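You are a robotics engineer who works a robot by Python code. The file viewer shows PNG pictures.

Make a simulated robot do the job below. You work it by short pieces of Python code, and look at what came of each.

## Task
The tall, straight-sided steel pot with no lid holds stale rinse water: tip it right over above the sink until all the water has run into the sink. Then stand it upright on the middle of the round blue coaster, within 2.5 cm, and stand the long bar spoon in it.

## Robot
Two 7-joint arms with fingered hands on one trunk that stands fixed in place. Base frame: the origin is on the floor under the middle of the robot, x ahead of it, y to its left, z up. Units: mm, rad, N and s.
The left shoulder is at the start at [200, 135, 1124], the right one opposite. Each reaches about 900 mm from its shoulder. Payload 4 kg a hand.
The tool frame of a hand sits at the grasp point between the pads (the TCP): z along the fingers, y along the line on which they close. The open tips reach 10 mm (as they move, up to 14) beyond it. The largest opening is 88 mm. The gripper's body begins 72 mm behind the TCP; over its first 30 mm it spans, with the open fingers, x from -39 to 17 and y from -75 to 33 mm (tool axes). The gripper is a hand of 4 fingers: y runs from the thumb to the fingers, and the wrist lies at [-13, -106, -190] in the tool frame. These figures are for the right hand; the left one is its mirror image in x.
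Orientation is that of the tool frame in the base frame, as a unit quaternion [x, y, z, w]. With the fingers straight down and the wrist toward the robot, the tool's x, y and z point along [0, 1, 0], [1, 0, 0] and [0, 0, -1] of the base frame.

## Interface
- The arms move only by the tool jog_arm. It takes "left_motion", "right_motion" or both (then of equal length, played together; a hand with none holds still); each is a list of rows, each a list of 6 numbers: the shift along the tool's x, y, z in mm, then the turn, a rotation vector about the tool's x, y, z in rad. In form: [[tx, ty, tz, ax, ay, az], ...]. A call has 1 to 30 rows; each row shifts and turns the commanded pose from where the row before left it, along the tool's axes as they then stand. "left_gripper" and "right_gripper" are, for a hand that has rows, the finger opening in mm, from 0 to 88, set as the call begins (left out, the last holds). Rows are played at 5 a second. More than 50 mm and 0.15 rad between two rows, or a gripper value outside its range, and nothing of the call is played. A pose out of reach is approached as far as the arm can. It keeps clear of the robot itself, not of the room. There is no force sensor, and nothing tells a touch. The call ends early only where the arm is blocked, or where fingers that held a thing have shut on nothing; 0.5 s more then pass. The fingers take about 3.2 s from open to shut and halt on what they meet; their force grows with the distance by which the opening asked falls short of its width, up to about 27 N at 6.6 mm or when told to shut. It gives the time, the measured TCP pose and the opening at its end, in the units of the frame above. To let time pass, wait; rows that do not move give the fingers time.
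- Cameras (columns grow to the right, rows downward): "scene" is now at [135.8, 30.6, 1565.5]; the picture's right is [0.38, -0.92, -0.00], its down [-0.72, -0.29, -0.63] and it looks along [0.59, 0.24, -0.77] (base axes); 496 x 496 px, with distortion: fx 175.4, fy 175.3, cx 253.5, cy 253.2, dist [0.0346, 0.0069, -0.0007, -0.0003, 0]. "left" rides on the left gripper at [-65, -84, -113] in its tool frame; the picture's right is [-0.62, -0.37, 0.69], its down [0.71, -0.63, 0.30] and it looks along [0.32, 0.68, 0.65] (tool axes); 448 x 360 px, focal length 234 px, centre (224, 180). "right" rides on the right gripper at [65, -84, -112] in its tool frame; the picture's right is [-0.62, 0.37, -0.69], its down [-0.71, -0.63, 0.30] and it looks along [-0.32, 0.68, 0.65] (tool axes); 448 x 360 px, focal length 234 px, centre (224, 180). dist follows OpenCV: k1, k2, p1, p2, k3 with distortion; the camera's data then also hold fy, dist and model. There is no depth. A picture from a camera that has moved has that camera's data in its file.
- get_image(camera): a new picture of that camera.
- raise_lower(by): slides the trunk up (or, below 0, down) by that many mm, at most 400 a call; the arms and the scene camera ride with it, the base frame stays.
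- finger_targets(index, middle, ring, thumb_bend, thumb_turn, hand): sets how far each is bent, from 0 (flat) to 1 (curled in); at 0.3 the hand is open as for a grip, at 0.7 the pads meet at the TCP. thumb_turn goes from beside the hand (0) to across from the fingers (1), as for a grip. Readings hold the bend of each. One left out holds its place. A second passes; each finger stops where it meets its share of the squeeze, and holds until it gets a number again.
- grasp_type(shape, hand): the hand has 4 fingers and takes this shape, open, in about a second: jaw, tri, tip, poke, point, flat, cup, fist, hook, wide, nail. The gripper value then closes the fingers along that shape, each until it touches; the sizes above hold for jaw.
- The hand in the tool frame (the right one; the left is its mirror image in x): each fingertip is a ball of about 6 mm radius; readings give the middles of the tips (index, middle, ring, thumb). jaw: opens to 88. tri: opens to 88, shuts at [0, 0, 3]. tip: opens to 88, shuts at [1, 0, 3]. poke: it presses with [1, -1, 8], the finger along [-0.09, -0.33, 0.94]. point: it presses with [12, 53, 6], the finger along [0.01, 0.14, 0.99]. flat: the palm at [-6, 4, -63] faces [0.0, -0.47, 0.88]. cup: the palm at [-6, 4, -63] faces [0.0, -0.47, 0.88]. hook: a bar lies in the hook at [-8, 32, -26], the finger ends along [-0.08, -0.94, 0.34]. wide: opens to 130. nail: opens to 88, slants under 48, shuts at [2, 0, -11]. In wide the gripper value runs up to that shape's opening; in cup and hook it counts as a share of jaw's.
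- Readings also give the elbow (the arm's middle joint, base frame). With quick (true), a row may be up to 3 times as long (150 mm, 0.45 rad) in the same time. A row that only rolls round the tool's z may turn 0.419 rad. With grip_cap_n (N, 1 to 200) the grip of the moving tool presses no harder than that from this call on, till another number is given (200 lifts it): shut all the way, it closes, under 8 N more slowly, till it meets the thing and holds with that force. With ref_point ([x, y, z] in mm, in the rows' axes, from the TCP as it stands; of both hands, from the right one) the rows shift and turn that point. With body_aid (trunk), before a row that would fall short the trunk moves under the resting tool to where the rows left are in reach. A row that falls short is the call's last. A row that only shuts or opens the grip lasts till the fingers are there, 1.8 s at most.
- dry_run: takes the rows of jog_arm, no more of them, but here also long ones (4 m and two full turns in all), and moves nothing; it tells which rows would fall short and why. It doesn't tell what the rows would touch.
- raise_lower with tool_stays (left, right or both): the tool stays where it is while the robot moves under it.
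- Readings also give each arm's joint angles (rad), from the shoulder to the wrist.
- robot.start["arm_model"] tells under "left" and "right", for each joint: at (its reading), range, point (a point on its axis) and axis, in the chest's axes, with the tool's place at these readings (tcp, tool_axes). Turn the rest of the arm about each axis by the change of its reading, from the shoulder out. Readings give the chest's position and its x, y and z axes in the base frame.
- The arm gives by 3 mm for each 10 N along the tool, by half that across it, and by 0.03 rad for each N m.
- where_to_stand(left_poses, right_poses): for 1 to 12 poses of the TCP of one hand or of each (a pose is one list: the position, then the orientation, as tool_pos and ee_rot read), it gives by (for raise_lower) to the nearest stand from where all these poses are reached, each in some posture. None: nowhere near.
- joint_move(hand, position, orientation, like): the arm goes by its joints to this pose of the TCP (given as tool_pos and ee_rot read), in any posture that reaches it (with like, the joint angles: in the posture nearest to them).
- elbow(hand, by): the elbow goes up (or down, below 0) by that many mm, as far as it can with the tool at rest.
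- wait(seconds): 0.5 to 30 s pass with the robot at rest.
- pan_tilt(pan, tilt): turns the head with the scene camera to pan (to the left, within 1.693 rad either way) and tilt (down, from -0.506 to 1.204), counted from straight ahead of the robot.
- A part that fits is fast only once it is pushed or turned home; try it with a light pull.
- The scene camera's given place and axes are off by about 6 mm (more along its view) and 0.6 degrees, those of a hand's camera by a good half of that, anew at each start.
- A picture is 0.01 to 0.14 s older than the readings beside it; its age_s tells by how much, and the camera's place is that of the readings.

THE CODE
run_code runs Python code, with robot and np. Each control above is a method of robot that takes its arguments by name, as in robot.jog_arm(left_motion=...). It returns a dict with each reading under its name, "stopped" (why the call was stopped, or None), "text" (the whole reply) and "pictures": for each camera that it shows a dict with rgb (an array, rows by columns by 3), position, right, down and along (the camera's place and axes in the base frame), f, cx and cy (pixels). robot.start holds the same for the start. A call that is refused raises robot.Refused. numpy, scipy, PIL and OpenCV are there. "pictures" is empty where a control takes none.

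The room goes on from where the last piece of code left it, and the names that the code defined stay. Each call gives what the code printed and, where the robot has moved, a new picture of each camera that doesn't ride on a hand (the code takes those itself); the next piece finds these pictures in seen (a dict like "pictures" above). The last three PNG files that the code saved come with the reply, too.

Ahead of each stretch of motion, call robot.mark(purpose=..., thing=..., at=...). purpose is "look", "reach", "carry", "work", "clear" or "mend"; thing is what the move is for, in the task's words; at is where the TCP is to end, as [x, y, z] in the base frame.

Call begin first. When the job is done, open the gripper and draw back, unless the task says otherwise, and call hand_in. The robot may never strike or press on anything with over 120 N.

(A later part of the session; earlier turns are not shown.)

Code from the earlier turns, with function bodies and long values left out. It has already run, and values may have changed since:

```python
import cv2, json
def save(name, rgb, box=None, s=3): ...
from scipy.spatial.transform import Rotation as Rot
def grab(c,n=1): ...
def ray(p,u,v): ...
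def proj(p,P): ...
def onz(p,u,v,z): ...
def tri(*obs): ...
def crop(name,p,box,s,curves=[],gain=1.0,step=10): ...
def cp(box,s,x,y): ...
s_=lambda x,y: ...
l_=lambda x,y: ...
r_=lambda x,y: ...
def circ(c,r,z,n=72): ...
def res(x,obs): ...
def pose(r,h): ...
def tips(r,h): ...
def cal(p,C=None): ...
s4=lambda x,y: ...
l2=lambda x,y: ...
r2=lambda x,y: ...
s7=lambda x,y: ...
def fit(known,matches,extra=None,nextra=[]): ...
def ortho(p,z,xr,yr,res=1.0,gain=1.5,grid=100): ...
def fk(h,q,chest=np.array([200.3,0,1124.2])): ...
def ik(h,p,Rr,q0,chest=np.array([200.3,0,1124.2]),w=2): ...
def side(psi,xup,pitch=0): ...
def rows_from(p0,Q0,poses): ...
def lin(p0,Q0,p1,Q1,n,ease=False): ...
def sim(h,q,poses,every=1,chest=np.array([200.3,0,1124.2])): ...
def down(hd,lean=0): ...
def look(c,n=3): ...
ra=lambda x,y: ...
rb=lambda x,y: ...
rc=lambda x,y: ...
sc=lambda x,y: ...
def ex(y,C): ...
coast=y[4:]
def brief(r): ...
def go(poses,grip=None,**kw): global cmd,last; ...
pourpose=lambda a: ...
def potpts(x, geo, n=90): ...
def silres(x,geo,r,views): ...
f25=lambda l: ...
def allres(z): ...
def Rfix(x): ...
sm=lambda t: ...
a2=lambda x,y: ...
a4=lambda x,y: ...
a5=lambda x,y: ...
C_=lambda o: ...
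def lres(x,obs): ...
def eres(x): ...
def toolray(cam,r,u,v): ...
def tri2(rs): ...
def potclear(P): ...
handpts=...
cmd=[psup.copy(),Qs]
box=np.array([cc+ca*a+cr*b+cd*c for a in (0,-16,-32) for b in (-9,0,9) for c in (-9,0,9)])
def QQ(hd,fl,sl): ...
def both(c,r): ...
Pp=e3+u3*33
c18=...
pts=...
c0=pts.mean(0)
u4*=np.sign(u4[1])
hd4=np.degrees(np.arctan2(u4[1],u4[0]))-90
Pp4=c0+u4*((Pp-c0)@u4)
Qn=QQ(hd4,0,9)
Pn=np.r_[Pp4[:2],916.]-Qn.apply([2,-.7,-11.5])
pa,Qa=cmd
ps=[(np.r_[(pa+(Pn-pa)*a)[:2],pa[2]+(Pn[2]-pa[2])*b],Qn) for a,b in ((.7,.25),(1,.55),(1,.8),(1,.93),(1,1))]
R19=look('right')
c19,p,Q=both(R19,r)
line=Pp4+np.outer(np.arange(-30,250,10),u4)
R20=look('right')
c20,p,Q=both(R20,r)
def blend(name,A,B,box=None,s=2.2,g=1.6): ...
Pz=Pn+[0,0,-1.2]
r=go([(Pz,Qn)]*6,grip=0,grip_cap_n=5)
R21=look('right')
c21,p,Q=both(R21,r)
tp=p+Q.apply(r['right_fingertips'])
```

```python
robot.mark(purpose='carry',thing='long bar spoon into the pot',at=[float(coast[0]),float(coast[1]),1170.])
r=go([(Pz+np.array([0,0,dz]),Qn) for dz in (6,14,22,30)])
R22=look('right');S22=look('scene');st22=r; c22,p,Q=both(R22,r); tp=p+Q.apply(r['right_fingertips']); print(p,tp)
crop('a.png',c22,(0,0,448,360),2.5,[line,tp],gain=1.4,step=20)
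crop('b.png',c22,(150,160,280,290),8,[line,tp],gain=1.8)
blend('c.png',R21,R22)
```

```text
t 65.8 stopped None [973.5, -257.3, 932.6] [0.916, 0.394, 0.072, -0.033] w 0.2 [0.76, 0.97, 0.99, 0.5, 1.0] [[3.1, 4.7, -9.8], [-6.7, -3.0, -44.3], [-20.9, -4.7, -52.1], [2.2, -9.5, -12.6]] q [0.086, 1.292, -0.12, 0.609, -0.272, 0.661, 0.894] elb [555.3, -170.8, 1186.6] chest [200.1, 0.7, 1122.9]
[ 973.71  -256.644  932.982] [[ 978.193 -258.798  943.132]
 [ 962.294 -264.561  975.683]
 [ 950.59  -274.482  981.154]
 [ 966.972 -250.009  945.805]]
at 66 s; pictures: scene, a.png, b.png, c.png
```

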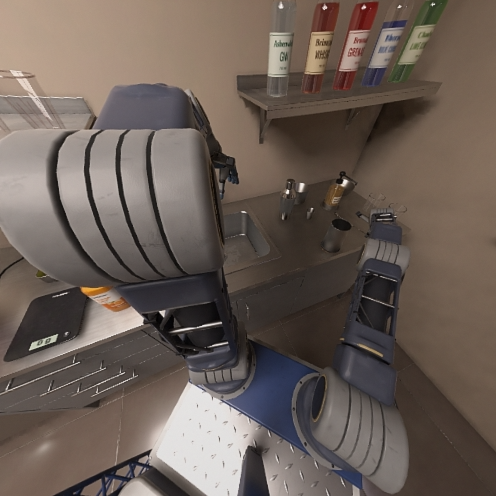

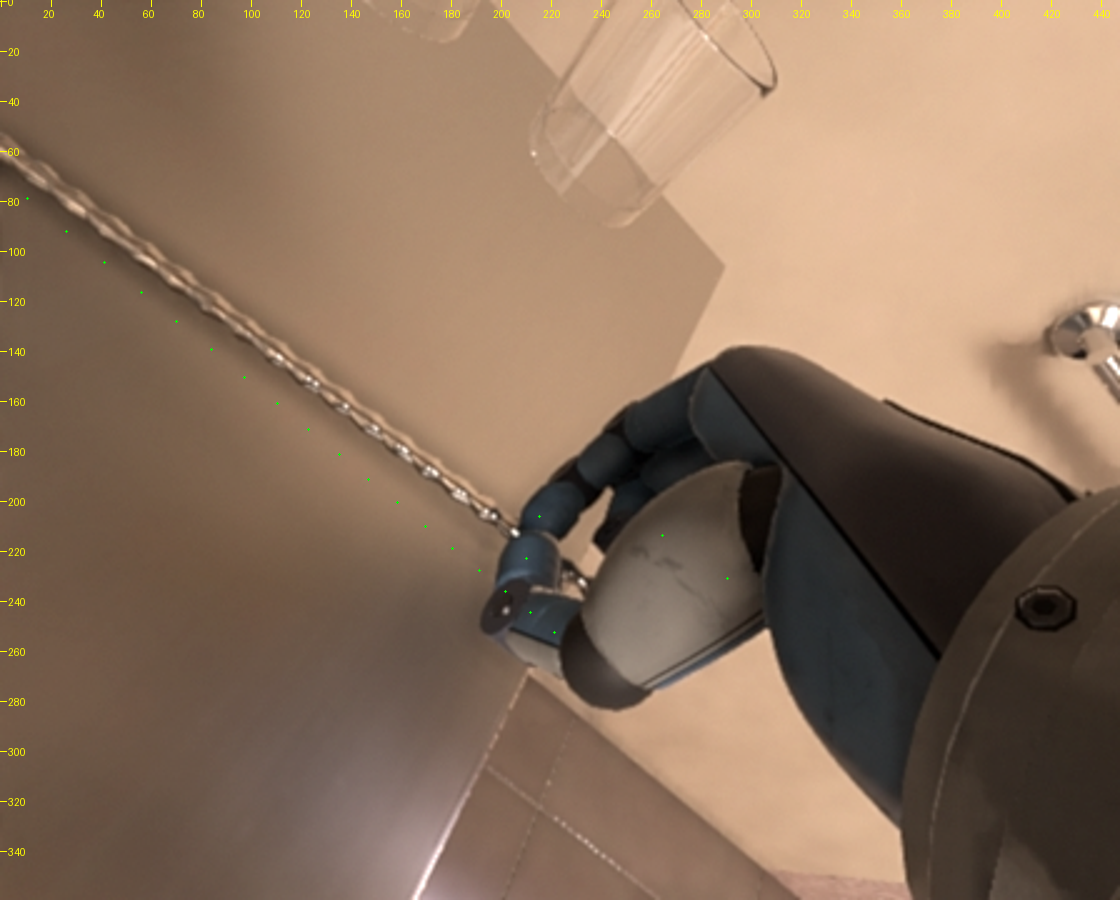

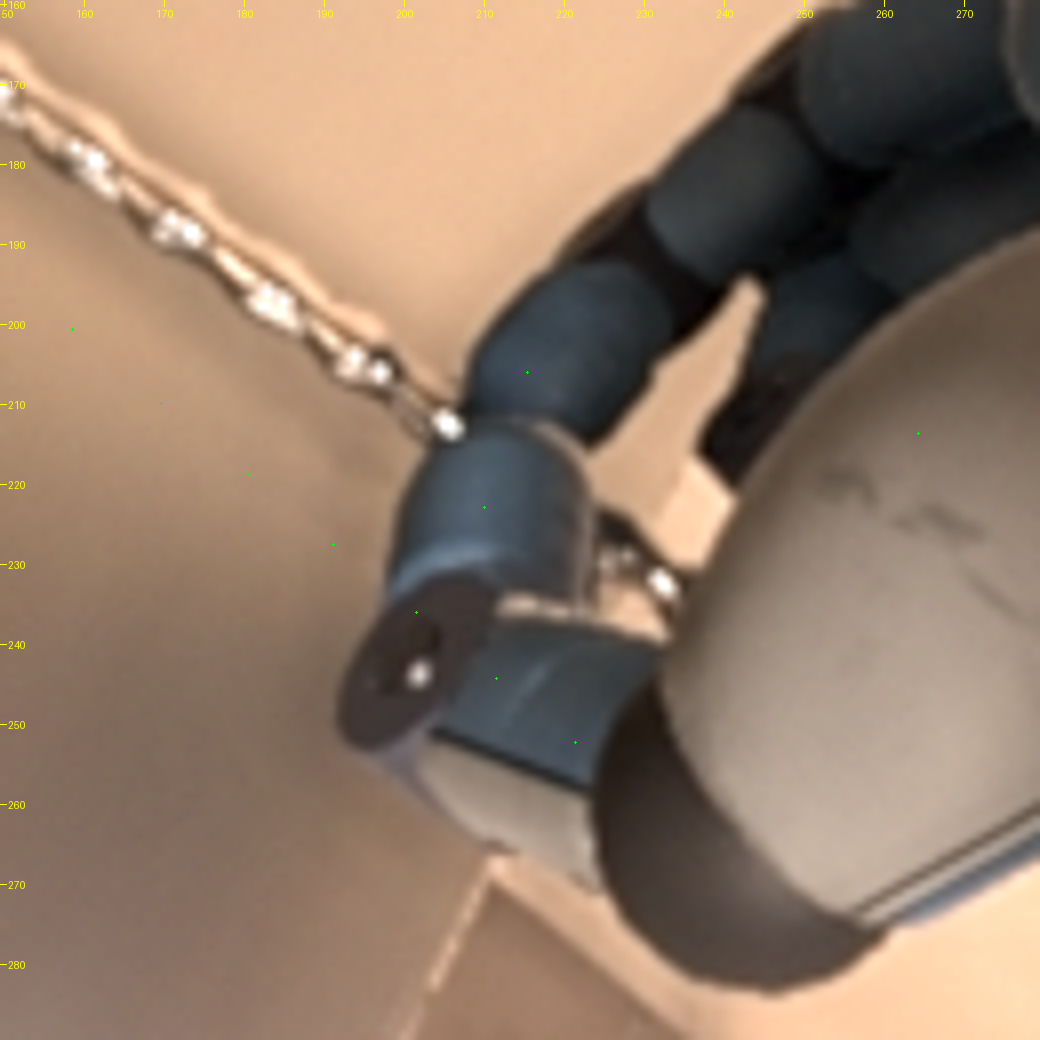

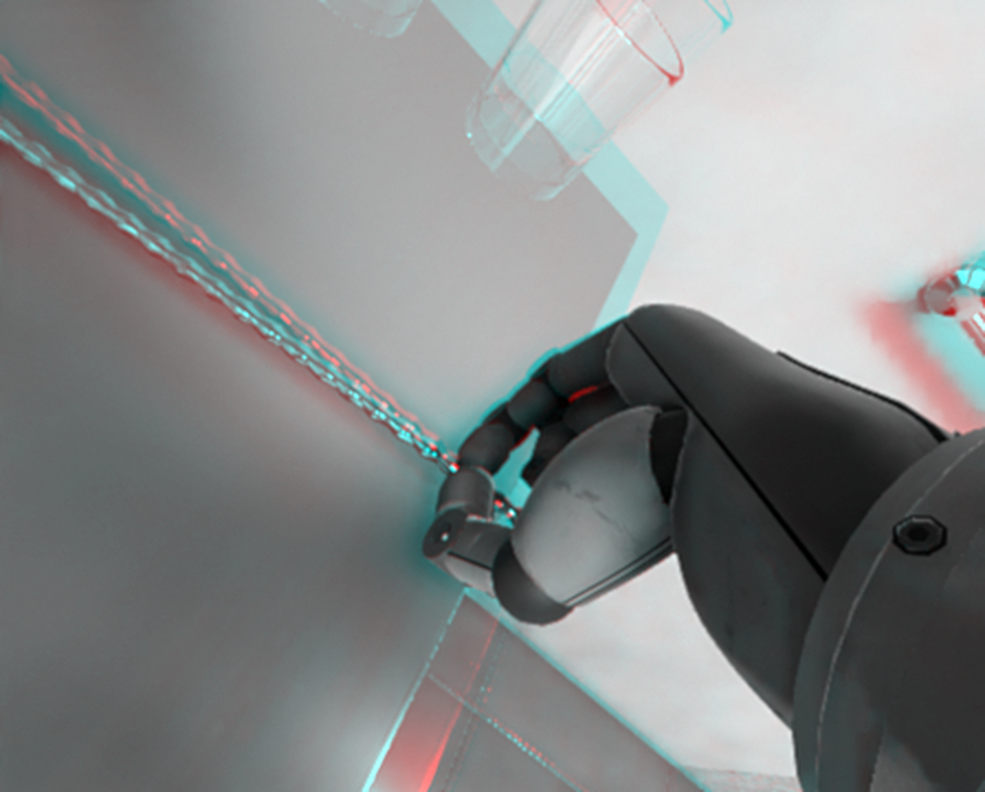

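```python
g=np.array([2.5,-2,-8.]); G0=cmd[0]+cmd[1].apply(g); uh=np.r_[u4[:2],0];uh/=np.linalg.norm(uh); yh=np.array([uh[1],-uh[0],0]); th0=6.1
from scipy.interpolate import PchipInterpolator as PI
rho=PI([th0,18,30,45,60,75,90],[0,10,22,38,56,76,96]); sl=PI([th0,30,45,60,75,90],[0,2,9,21,33,42])
def sp(th):
    t=np.radians(th); d=uh*np.cos(t)+np.array([0,0,-np.sin(t)])
    Q=Rot.from_rotvec(-d*np.radians(float(rho(th))))*Rot.from_rotvec(-yh*np.radians(th-th0))*Qn
    G=G0+uh*float(sl(th)); G[2]=909.5+max(235*np.sin(t)+6*np.cos(t),251.5*np.sin(t)+3)
    return G-Q.apply(g),Q
dt=Qn.inv().apply(uh*np.cos(np.radians(th0))-[0,0,np.sin(np.radians(th0))]); print(dt,sp(90)[1].apply(dt),sp(th0)[0],cmd[0])
ths=[8,11.5,16,21,26,31,36,41,45,48,50,52,56,61,66,71,76,81,86,90]
lift=[sp(t) for t in ths]
Qv=Rot.from_rotvec([0,0,np.radians(15)])*lift[-1][1]
Ga=np.array([coast[0],coast[1],1330.]); Gb=np.array([coast[0],coast[1],1172.])
rest=[(lift[-1][0]+[-30,25,150],Qv),(Ga-Qv.apply(g),Qv),(Gb-Qv.apply(g),Qv)]
print([round(potclear(p+Q.apply(np.r_[box,handpts[27:]]))) for p,Q in lift+rest])
sim('right',last['right_joint angles'],lift+rest,1)
print(robot.dry_run(right_motion=rows_from(cmd[0],cmd[1],lift+rest))['text'])
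print(np.linalg.norm(np.array(rows_from(cmd[0],cmd[1],lift))[:,3:],axis=1).max())
```

```text
[0.965 0.    0.261] [ 0. -0. -1.] [ 972.879 -256.931  932.145] [ 972.879 -256.931  933.129]
[45, 43, 43, 42, 40, 37, 35, 33, 32, 32, 32, 31, 30, 30, 30, 33, 46, 65, 87, 104, 235, 251, 97]
0 [ 973. -257.  940.] [ 0.07  1.3  -0.15  0.59 -0.29  0.68  0.9 ] err 0.0 elb [ 555. -165. 1187.] wr [ 867. -208. 1124.]
1 [ 973. -258.  955.] [ 0.04  1.28 -0.2   0.6  -0.33  0.69  0.92] err 0.0 elb [ 554. -155. 1193.] wr [ 868. -195. 1135.]
2 [ 973. -258.  974.] [-0.01  1.26 -0.26  0.61 -0.39  0.71  0.93] err 0.0 elb [ 553. -142. 1201.] wr [ 868. -179. 1148.]
3 [ 974. -259.  996.] [-0.05  1.24 -0.33  0.63 -0.45  0.71  0.94] err 0.0 elb [ 551. -128. 1210.] wr [ 867. -163. 1159.]
4 [ 974. -259. 1016.] [-0.1   1.21 -0.4   0.67 -0.51  0.7   0.95] err 0.0 elb [ 548. -114. 1219.] wr [ 864. -148. 1168.]
5 [ 975. -259. 1036.] [-0.15  1.19 -0.47  0.72 -0.58  0.67  0.96] err 0.0 elb [ 545. -100. 1227.] wr [ 860. -136. 1174.]
6 [ 976. -259. 1055.] [-0.19  1.18 -0.54  0.76 -0.65  0.63  0.96] err 0.0 elb [ 541.  -87. 1234.] wr [ 856. -126. 1179.]
7 [ 979. -257. 1073.] [-0.24  1.17 -0.61  0.81 -0.72  0.58  0.96] err 0.0 elb [ 537.  -75. 1239.] wr [ 851. -119. 1183.]
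8 [ 981. -256. 1087.] [-0.28  1.16 -0.67  0.85 -0.78  0.52  0.97] err 0.0 elb [ 534.  -64. 1243.] wr [ 846. -115. 1184.]
9 [ 982. -254. 1096.] [-0.3   1.15 -0.72  0.88 -0.82  0.47  0.98] err 0.0 elb [ 531.  -56. 1246.] wr [ 842. -113. 1185.]
10 [ 984. -253. 1102.] [-0.32  1.15 -0.76  0.91 -0.86  0.44  0.99] err 0.0 elb [ 530.  -51. 1247.] wr [ 840. -113. 1186.]
11 [ 985. -252. 1108.] [-0.34  1.15 -0.8   0.93 -0.89  0.4   1.01] err 0.0 elb [ 528.  -46. 1247.] wr [ 837. -113. 1187.]
12 [ 988. -250. 1119.] [-0.39  1.17 -0.89  0.98 -0.95  0.31  1.05] err 0.0 elb [ 525.  -34. 1246.] wr [ 831. -115. 1188.]
13 [ 991. -246. 1131.] [-0.45  1.21 -1.07  1.03 -1.    0.15  1.13] err 0.0 elb [ 523.  -15. 1235.] wr [ 824. -120. 1189.]
14 [ 995. -243. 1142.] [-0.51  1.33 -1.36  1.09 -0.89 -0.07  1.14] err 0.0 elb [ 524.    5. 1203.] wr [ 816. -129. 1192.]
15 [ 998. -239. 1150.] [-0.52  1.43 -1.56  1.13 -0.7  -0.27  1.04] err 0.0 elb [ 527.   11. 1175.] wr [ 809. -141. 1195.]
16 [1002. -236. 1157.] [-0.51  1.48 -1.67  1.16 -0.57 -0.44  0.92] err 0.0 elb [ 530.    8. 1160.] wr [ 804. -156. 1201.]
17 [1004. -233. 1161.] [-0.48  1.5  -1.72  1.17 -0.5  -0.59  0.8 ] err 0.0 elb [ 534.   -0. 1156.] wr [ 801. -172. 1209.]
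18 [1007. -230. 1164.] [-0.45  1.5  -1.75  1.15 -0.48 -0.73  0.71] err 0.0 elb [ 538.  -12. 1157.] wr [ 800. -189. 1218.]
19 [1009. -228. 1164.] [-0.41  1.49 -1.76  1.13 -0.48 -0.84  0.65] err 0.0 elb [ 542.  -24. 1160.] wr [ 802. -203. 1226.]
20 [ 979. -203. 1314.] [-0.32  1.24 -1.83  0.99 -0.59 -1.16  0.7 ] err 0.0 elb [ 531.  -61. 1250.] wr [ 772. -233. 1376.]
21 [ 861.  -95. 1330.] [-0.8   1.27 -2.03  1.6  -0.69 -1.35  0.66] err 0.0 elb [ 458.   86. 1249.] wr [ 654. -125. 1392.]
22 [ 861.  -95. 1172.] [-0.87  1.52 -1.84  1.86 -0.41 -1.35  0.46] err 0.0 elb [ 458.  117. 1153.] wr [ 654. -125. 1234.]
every row is in reach
right fingertips at the last pose, as now bent (base frame): [[853.0, -87.0, 1172.0], [821.0, -82.0, 1191.0], [818.0, -83.0, 1206.0], [846.0, -99.0, 1174.0]]
0.14676745643023908
at 66 s; pictures: scene
```

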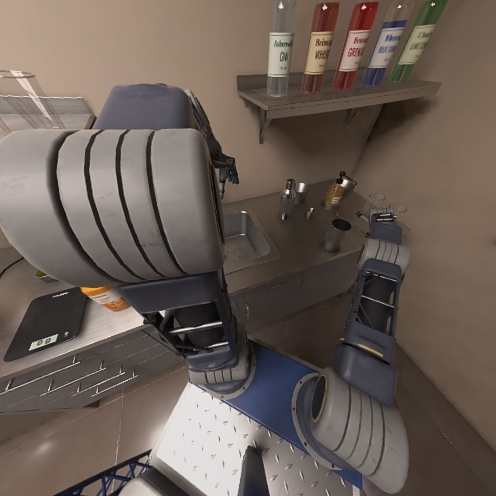

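```python
r=go(lift[:11])
R23=look('right');S23=look('scene');st23=r; c23,p,Q=both(R23,r); line=p+Q.apply(g+np.outer(np.arange(-30,251,20),dt))
crop('a.png',c23,(0,0,448,360),2.5,[line],gain=1.4,step=20)
blend('b.png',R22,R23,(150,160,280,290),7,1.8)
crop('c.png',cal(S23),(290,130,440,260),7,[line],gain=1.6)
```

```text
t 68.5 stopped None [982.5, -254.2, 1102.0] [0.732, 0.537, -0.133, 0.399] w 0.1 [0.76, 0.97, 0.99, 0.5, 1.0] [[3.1, 4.7, -9.8], [-6.7, -3.0, -44.3], [-20.9, -4.7, -52.1], [2.2, -9.5, -12.6]] q [-0.335, 1.143, -0.771, 0.929, -0.85, 0.428, 0.991] elb [528.2, -46.7, 1250.6] chest [200.1, 0.9, 1123.0]
at 68 s; pictures: scene, a.png, b.png, c.png
```

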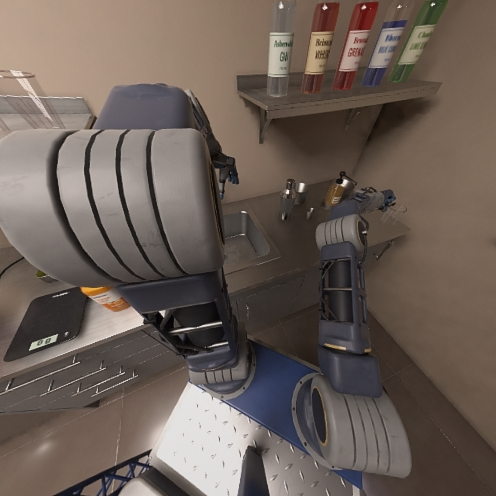

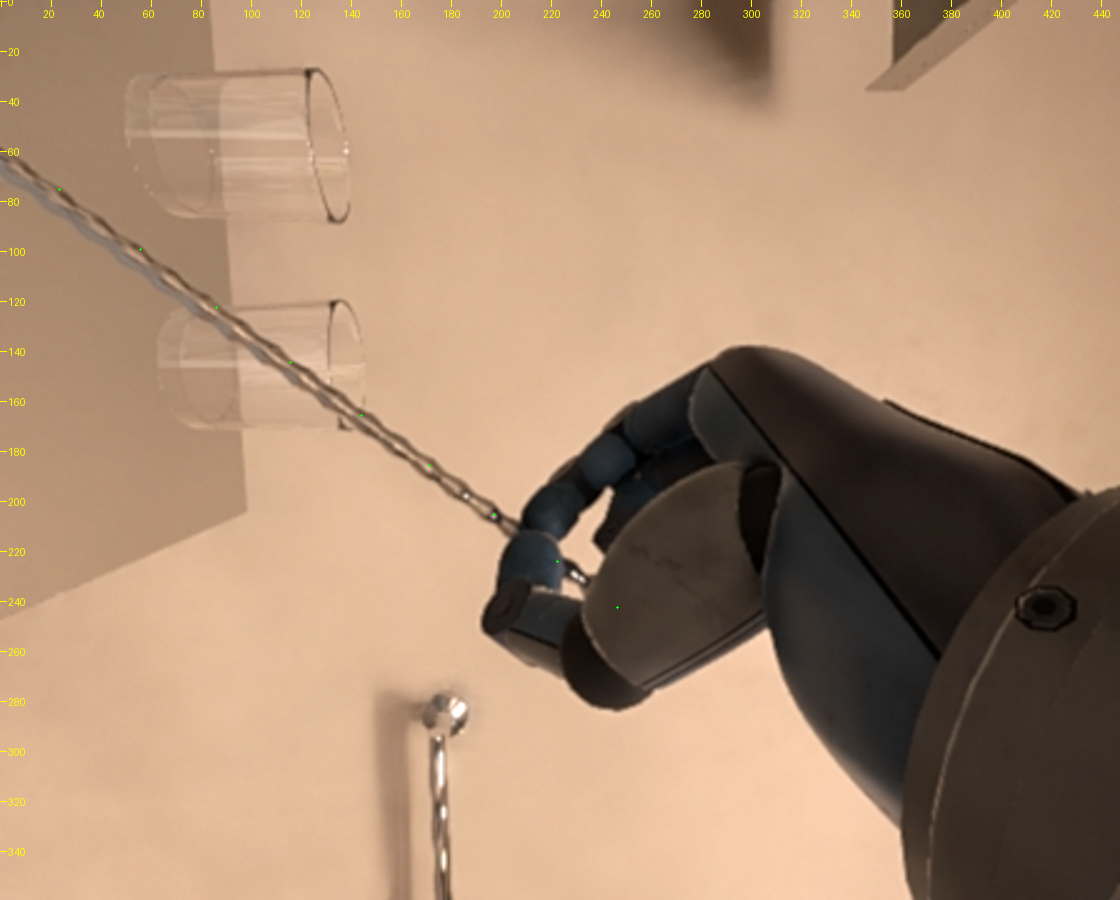

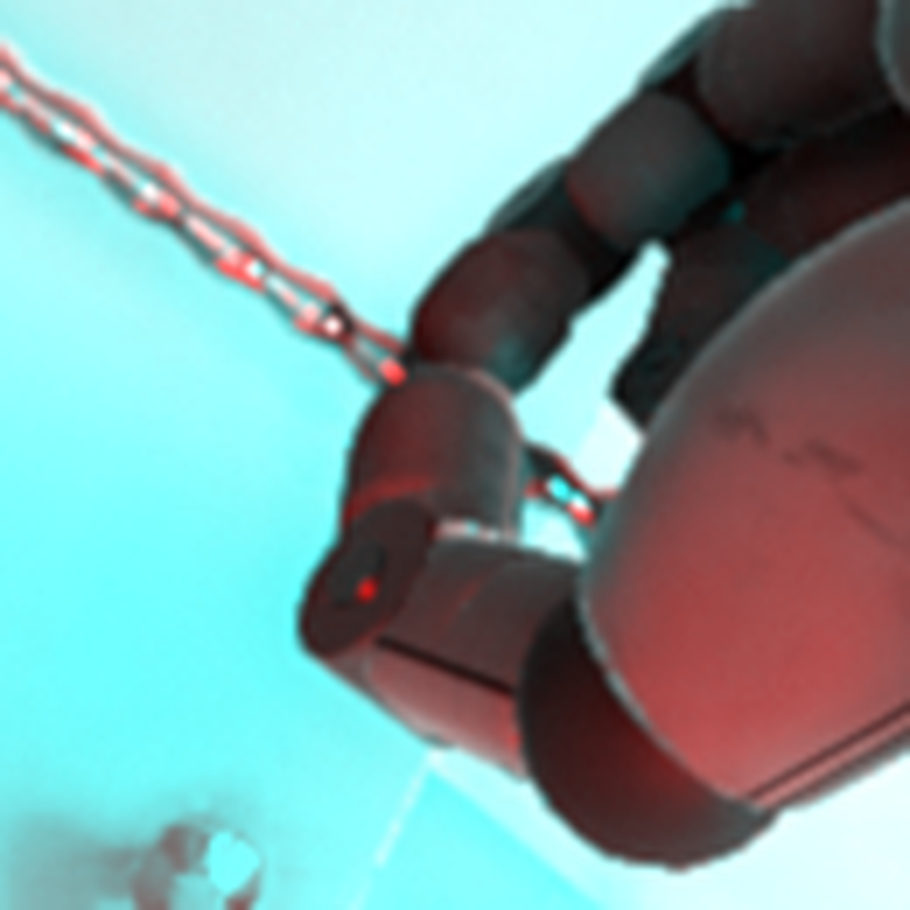

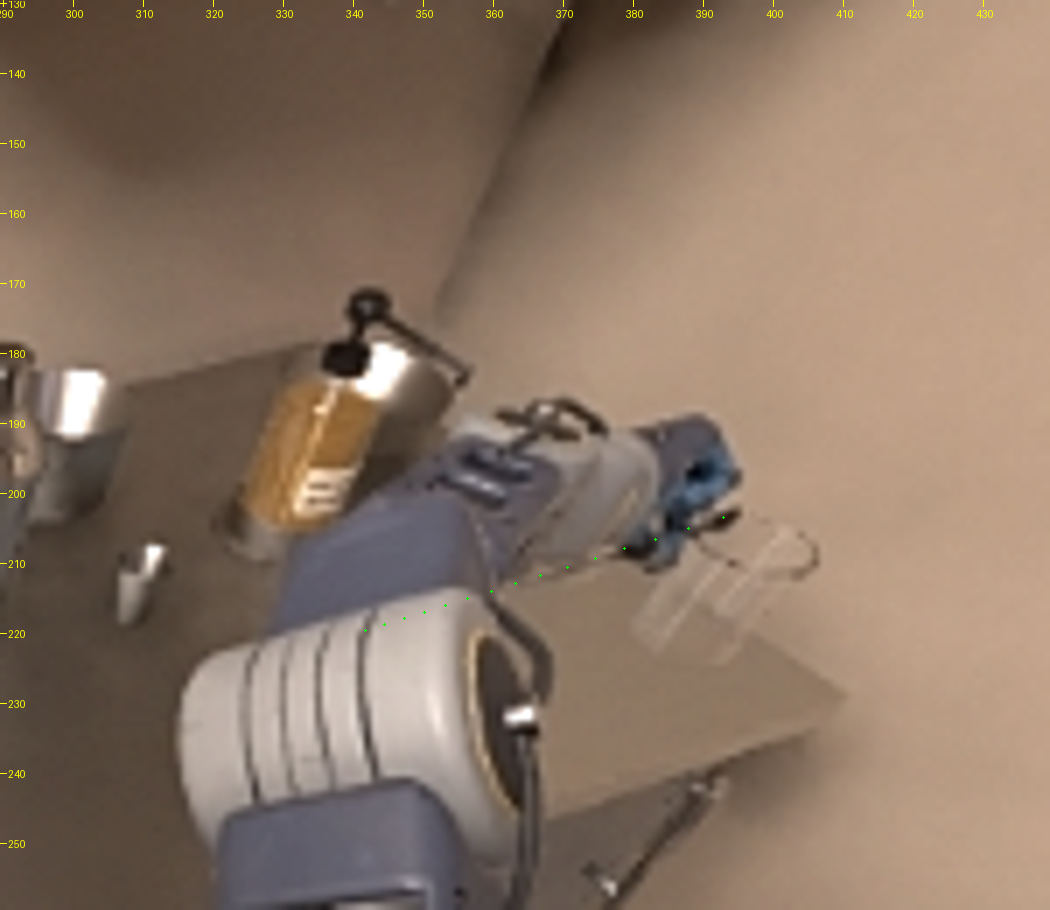

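```python
ths2=[52,55.5,60,64.5,69,73.5,78,82,85.5,88,89.5,90]+[90]*13
Qv=sp(90)[1]; Ga=np.array([coast[0],coast[1],1328.]); dlt=Ga-Qv.apply(g)-sp(90)[0]
ps=[]
for i,t in enumerate(ths2):
    p,Q=sp(t); s=sm((i-11)/13); ps.append((p+np.array([dlt[0]*s,dlt[1]*s,dlt[2]*sm((i-5)/13)]),Q))
for p,Q in ps[10:]:
    b=p+Q.apply(g+dt*252); print(b.round(),round(potclear(b[None])),end=' | ')
d=robot.dry_run(right_motion=rows_from(cmd[0],cmd[1],ps+[(ps[-1][0]-[0,0,160],Qv)])); print(d['text'])
if 'every row is in reach' in d['text']:
    r=go(ps)
    R24=look('right');S24=look('scene');L24=look('left');st24=r; c24,p,Q=both(R24,r); line=p+Q.apply(g+np.outer(np.arange(-30,251,20),dt))
    crop('a.png',c24,(0,0,448,360),2.5,[line],gain=1.3,step=20)
    crop('b.png',cal(L24),(200,0,448,160),4,[line],gain=1.3,step=20)
    crop('c.png',cal(S24),(290,110,430,260),7,[line[[0,-1]],circ(coast,41.7,1053.5)],gain=1.6)
```

```text
[1002. -223.  966.] 156 | [1001. -224.  985.] 156 | [ 999. -222. 1003.] 153 | [ 992. -216. 1022.] 143 | [ 981. -206. 1039.] 129 | [ 967. -195. 1054.] 111 | [ 952. -181. 1066.] 91 | [ 935. -166. 1073.] 71 | [ 918. -151. 1076.] 51 | [ 901. -137. 1076.] 32 | [ 886. -123. 1076.] 22 | [ 872. -111. 1076.] 22 | [ 862. -102. 1076.] 22 | [ 855.  -96. 1076.] 22 | [ 852.  -94. 1076.] 22 | every row is in reach
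right fingertips at the last pose, as now bent (base frame): [[854.0, -88.0, 1168.0], [825.0, -75.0, 1187.0], [821.0, -75.0, 1202.0], [845.0, -97.0, 1169.0]]
t 74.2 stopped None [858.9, -96.6, 1327.7] [0.255, 0.752, -0.196, 0.575] w 0.0 [0.76, 0.97, 0.99, 0.5, 1.0] [[3.7, 2.4, -10.8], [-6.7, -3.0, -44.3], [-20.9, -4.9, -51.2], [3.3, -8.9, -10.5]] q [-0.841, 1.398, -2.173, 1.602, -0.822, -1.164, 0.946] elb [457.9, 106.0, 1208.1] chest [201.5, 1.4, 1124.8]
at 74 s; pictures: scene, a.png, b.png, c.png
```

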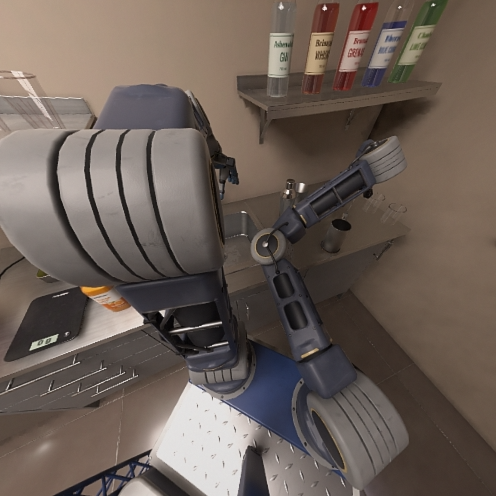

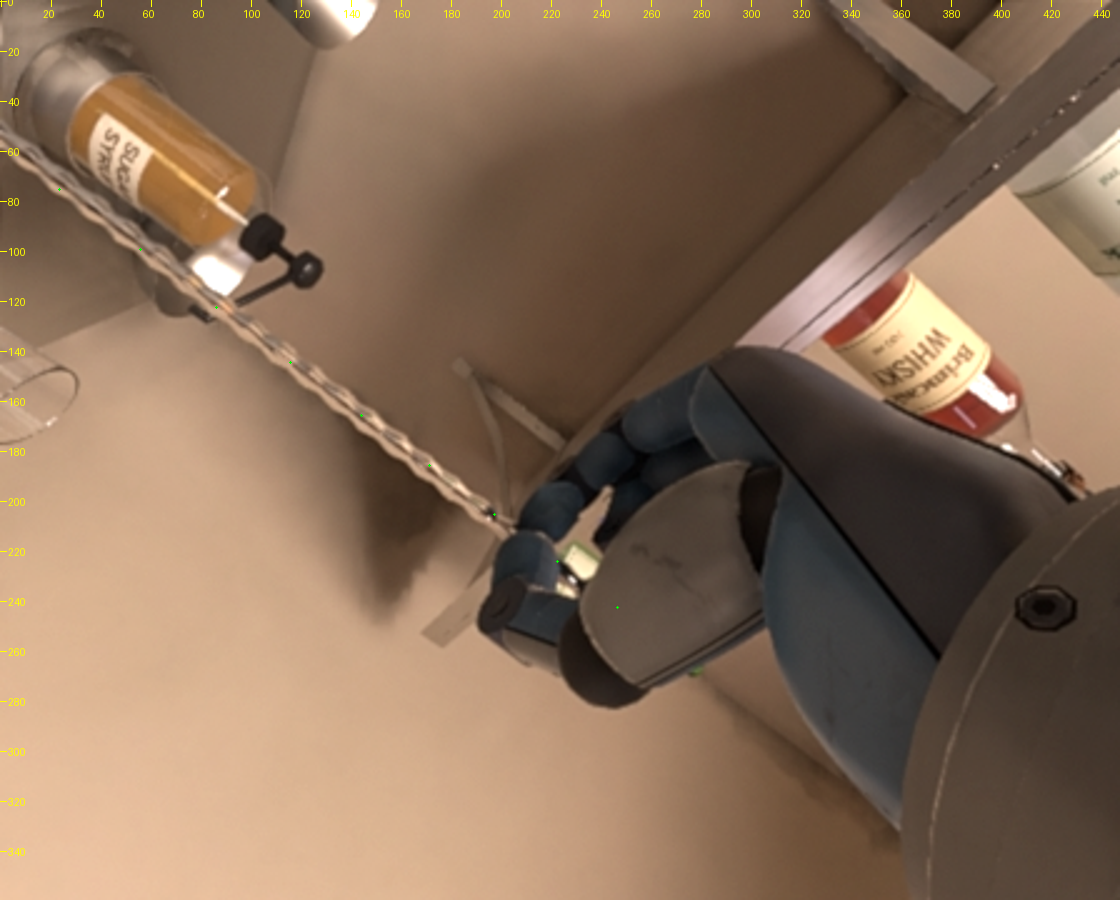

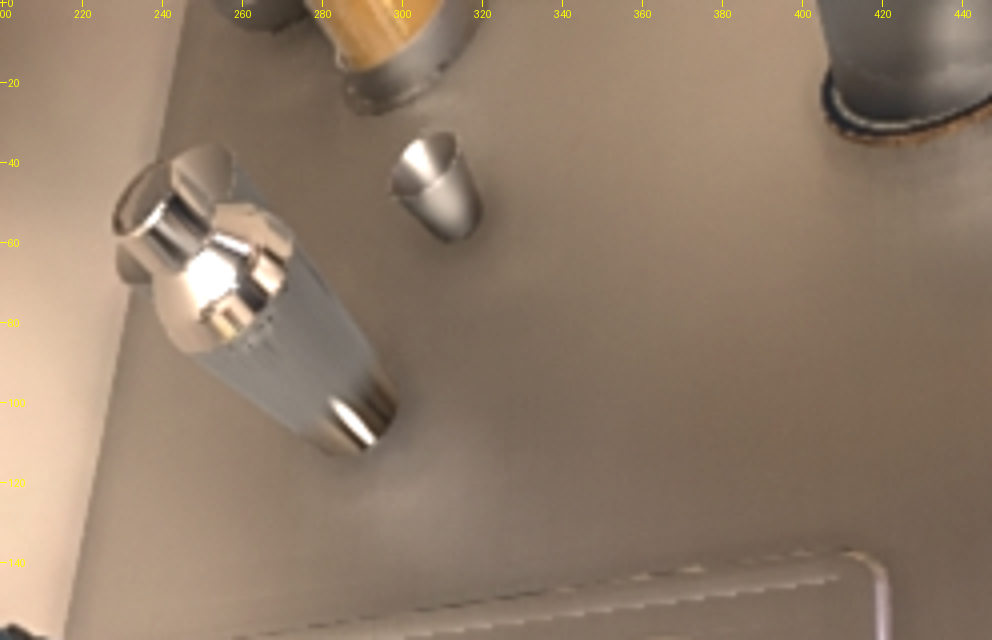

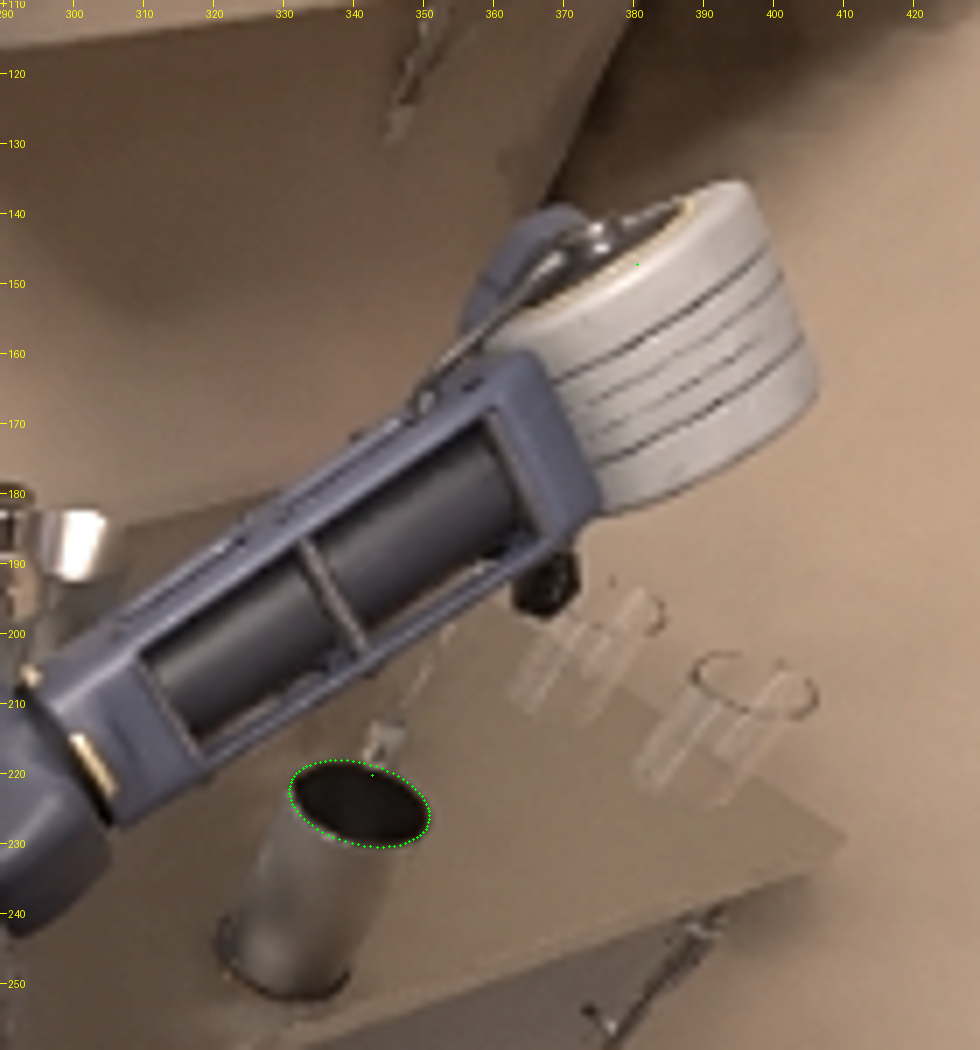

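```python
zh=Qv.apply([0,0,1]); zh[2]=0; zh/=np.linalg.norm(zh); axl=np.cross([0,0,1],zh)
B0=cmd[0]+Qv.apply(g+dt*251.5); B1=np.array([coast[0],coast[1],920.])-zh*10
ps=[]
for i in range(1,17):
    s=sm(i/11); B=B0+(B1-B0)*s; Q=Rot.from_rotvec(axl*np.radians(17)*sm((i-9)/7))*Qv
    ps.append((B-Q.apply(g+dt*251.5),Q))
print(zh,[round(potclear(p+Q.apply(handpts))) for p,Q in ps],ps[-1][0])
d=robot.dry_run(right_motion=rows_from(cmd[0],cmd[1],ps)); print(d['text'])
sim('right',last['right_joint angles'],ps,4)
if 'every row is in reach' in d['text']:
    robot.mark(purpose='carry',thing='long bar spoon into the pot',at=ps[-1][0].tolist())
    r=go(ps)
    R25=look('right');S25=look('scene');L25=look('left');st25=r; c25,p,Q=both(R25,r); line=p+Q.apply(g+np.outer(np.arange(-30,251,20),dt))
    crop('a.png',c25,(0,0,448,360),2.5,[line,circ(coast,41.7,1053.5)],gain=1.3,step=20)
    crop('b.png',cal(L25),(380,0,448,50),12,[],gain=1.3)
    crop('c.png',cal(S25),(290,110,430,260),7,[line[[0,-1]],circ(coast,41.7,1053.5)],gain=1.6)
```

```text
[ 0.796 -0.605  0.   ] [241, 232, 219, 203, 185, 164, 143, 125, 110, 100, 95, 93, 90, 88, 87, 87] [ 910.335 -135.424 1158.377]
every row is in reach
right fingertips at the last pose, as now bent (base frame): [[903.0, -126.0, 1161.0], [881.0, -117.0, 1188.0], [882.0, -120.0, 1203.0], [896.0, -136.0, 1161.0]]
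3 [ 858.  -95. 1281.] [-0.87  1.49 -2.13  1.7  -0.74 -1.15  0.89] err 0.0 elb [ 453.  119. 1174.] wr [ 650.  -71. 1343.]
7 [ 853.  -92. 1200.] [-0.93  1.64 -2.04  1.84 -0.58 -1.12  0.82] err 0.0 elb [ 442.  134. 1116.] wr [ 646.  -68. 1262.]
11 [ 875. -109. 1169.] [-0.86  1.62 -1.98  1.75 -0.61 -1.15  0.88] err 0.0 elb [ 461.  115. 1123.] wr [ 675.  -89. 1251.]
15 [ 910. -135. 1158.] [-0.7   1.52 -1.93  1.52 -0.73 -1.19  1.01] err 0.0 elb [ 496.   70. 1156.] wr [ 724. -127. 1270.]
t 77.7 stopped None [910.6, -136.7, 1157.6] [0.278, 0.829, -0.155, 0.459] w 0.0 [0.76, 0.97, 0.99, 0.5, 1.0] [[4.0, 3.7, -10.7], [-7.3, -1.8, -44.8], [-20.9, -4.9, -51.2], [1.9, -9.2, -11.4]] q [-0.71, 1.506, -1.916, 1.534, -0.735, -1.192, 0.99] elb [496.1, 71.5, 1159.0] chest [202.0, 0.8, 1123.0]
at 78 s; pictures: scene, a.png, b.png, c.png
```

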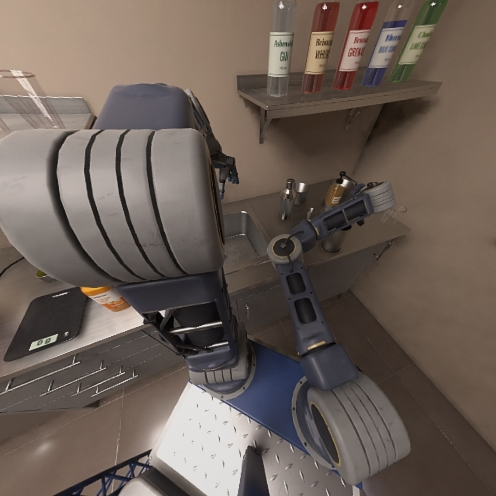

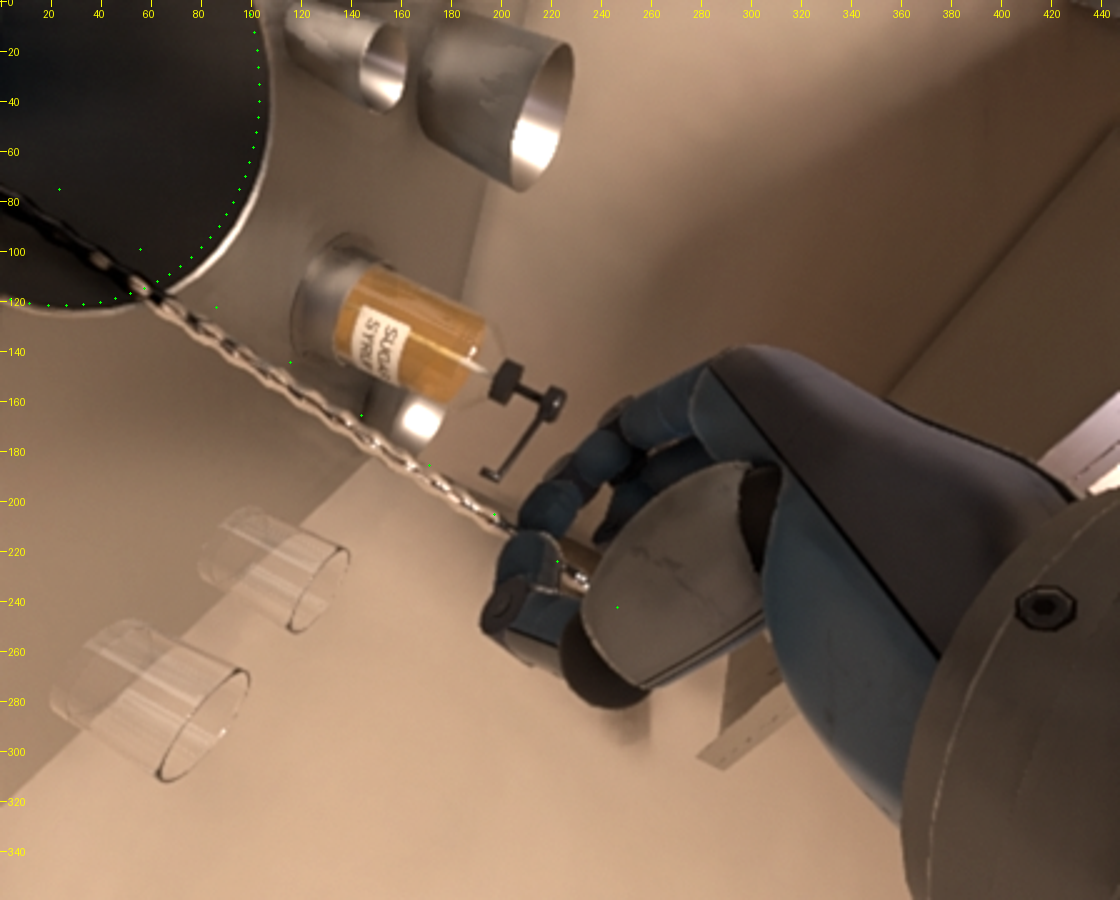

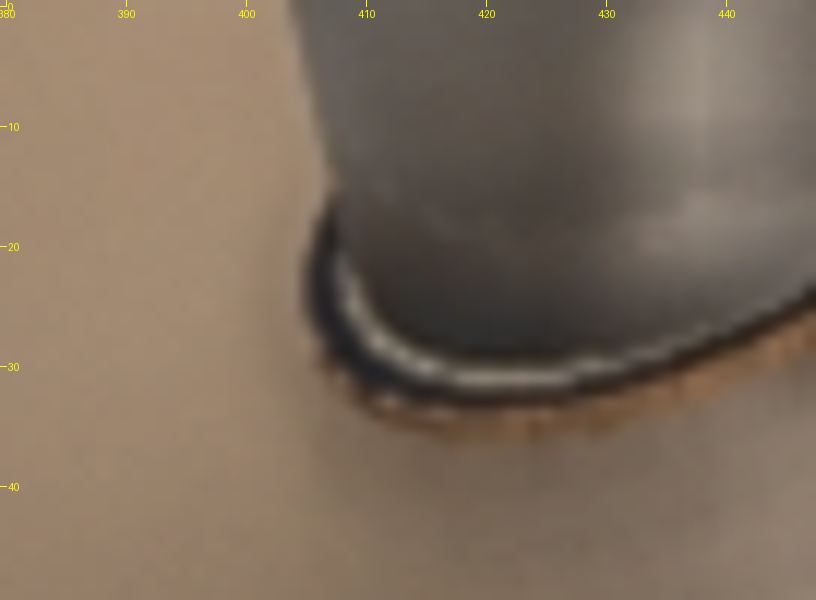

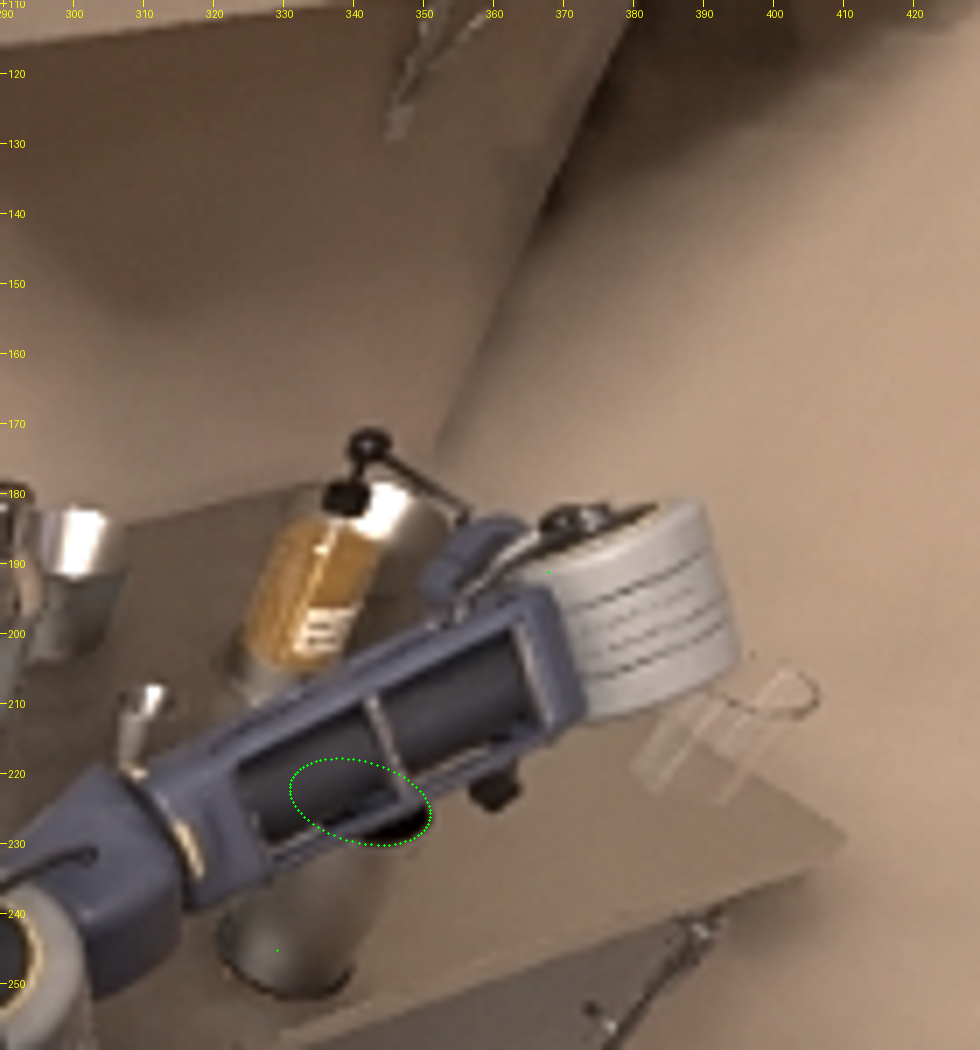

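```python
pa,Qa=cmd; pa=pa+Qa.apply(dt)*2.5
ctrl=np.array([pa,pa+Qa.apply([0,0,-90]),[760,-140,1290],[750,-290,1290]])
bez=lambda t:(1-t)**3*ctrl[0]+3*t*(1-t)**2*ctrl[1]+3*t*t*(1-t)*ctrl[2]+t**3*ctrl[3]
out=[(bez(sm(i/14)),Rot.from_rotvec([0,0,np.radians(25)*sm((i-4)/10)])*Qa) for i in range(1,15)]
d=robot.dry_run(right_motion=rows_from(cmd[0],cmd[1],[(pa,Qa)]+out)); print(d['text'])
sim('right',last['right_joint angles'],out,3)
robot.mark(purpose='clear',thing='long bar spoon',at=out[-1][0].tolist())
r=go([(pa,Qa)]*5,grip=60,grip_cap_n=200)
R26=look('right',1); crop('a.png',cal(R26),(0,0,448,360),2,gain=1.3,step=20)
if 'every row is in reach' in d['text'] and r['right_gripper_width']>15:
    r=go(out)
R27=look('right');S27=look('scene',6);L27=look('left');st27=r
crop('b.png',cal(R27),(0,0,448,360),2.5,gain=1.4,step=20)
crop('c.png',cal(S27),(260,160,420,280),7,gain=1.6)
```

```text
every row is in reach
right fingertips at the last pose, as now bent (base frame): [[740.0, -284.0, 1292.0], [716.0, -285.0, 1319.0], [718.0, -289.0, 1335.0], [737.0, -297.0, 1294.0]]
2 [ 887. -123. 1174.] [-0.77  1.49 -1.94  1.6  -0.77 -1.22  1.  ] err 0.0 elb [ 481.   89. 1167.] wr [ 700. -114. 1286.]
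5 [ 831. -126. 1223.] [-0.83  1.41 -2.02  1.76 -0.84 -1.39  0.92] err 0.0 elb [ 462.  103. 1200.] wr [ 644. -125. 1334.]
8 [ 776. -184. 1271.] [-0.71  1.24 -2.05  1.82 -0.88 -1.72  0.67] err 0.0 elb [ 475.   57. 1259.] wr [ 592. -216. 1383.]
11 [ 752. -266. 1289.] [-0.44  1.09 -1.93  1.7  -0.91 -1.96  0.47] err 0.0 elb [ 498.  -33. 1302.] wr [ 576. -329. 1401.]
t 78.9 stopped None [910.3, -134.9, 1155.9] [0.278, 0.829, -0.154, 0.46] w 59.2 [0.47, 0.93, 0.95, 0.38, 1.0] [[1.1, 34.9, -4.2], [-7.1, -3.8, -40.3], [-20.6, -5.9, -46.4], [0.1, -34.5, -3.1]] q [-0.712, 1.508, -1.915, 1.539, -0.73, -1.19, 0.986] elb [493.3, 73.0, 1157.6] chest [202.0, 0.8, 1123.1]
t 82.8 stopped None [750.0, -290.1, 1290.2] [0.093, 0.87, -0.052, 0.481] w 60.1 [0.45, 0.93, 0.95, 0.38, 1.0] [[-0.1, 35.9, -4.5], [-7.1, -3.8, -40.3], [-20.6, -5.9, -46.4], [-0.8, -35.8, -4.1]] q [-0.414, 0.785, -1.623, 1.639, -1.236, -1.733, 0.271] elb [446.7, -65.4, 1380.7] chest [202.2, -0.2, 1124.6]
at 83 s; pictures: scene, a.png, b.png, c.png
```

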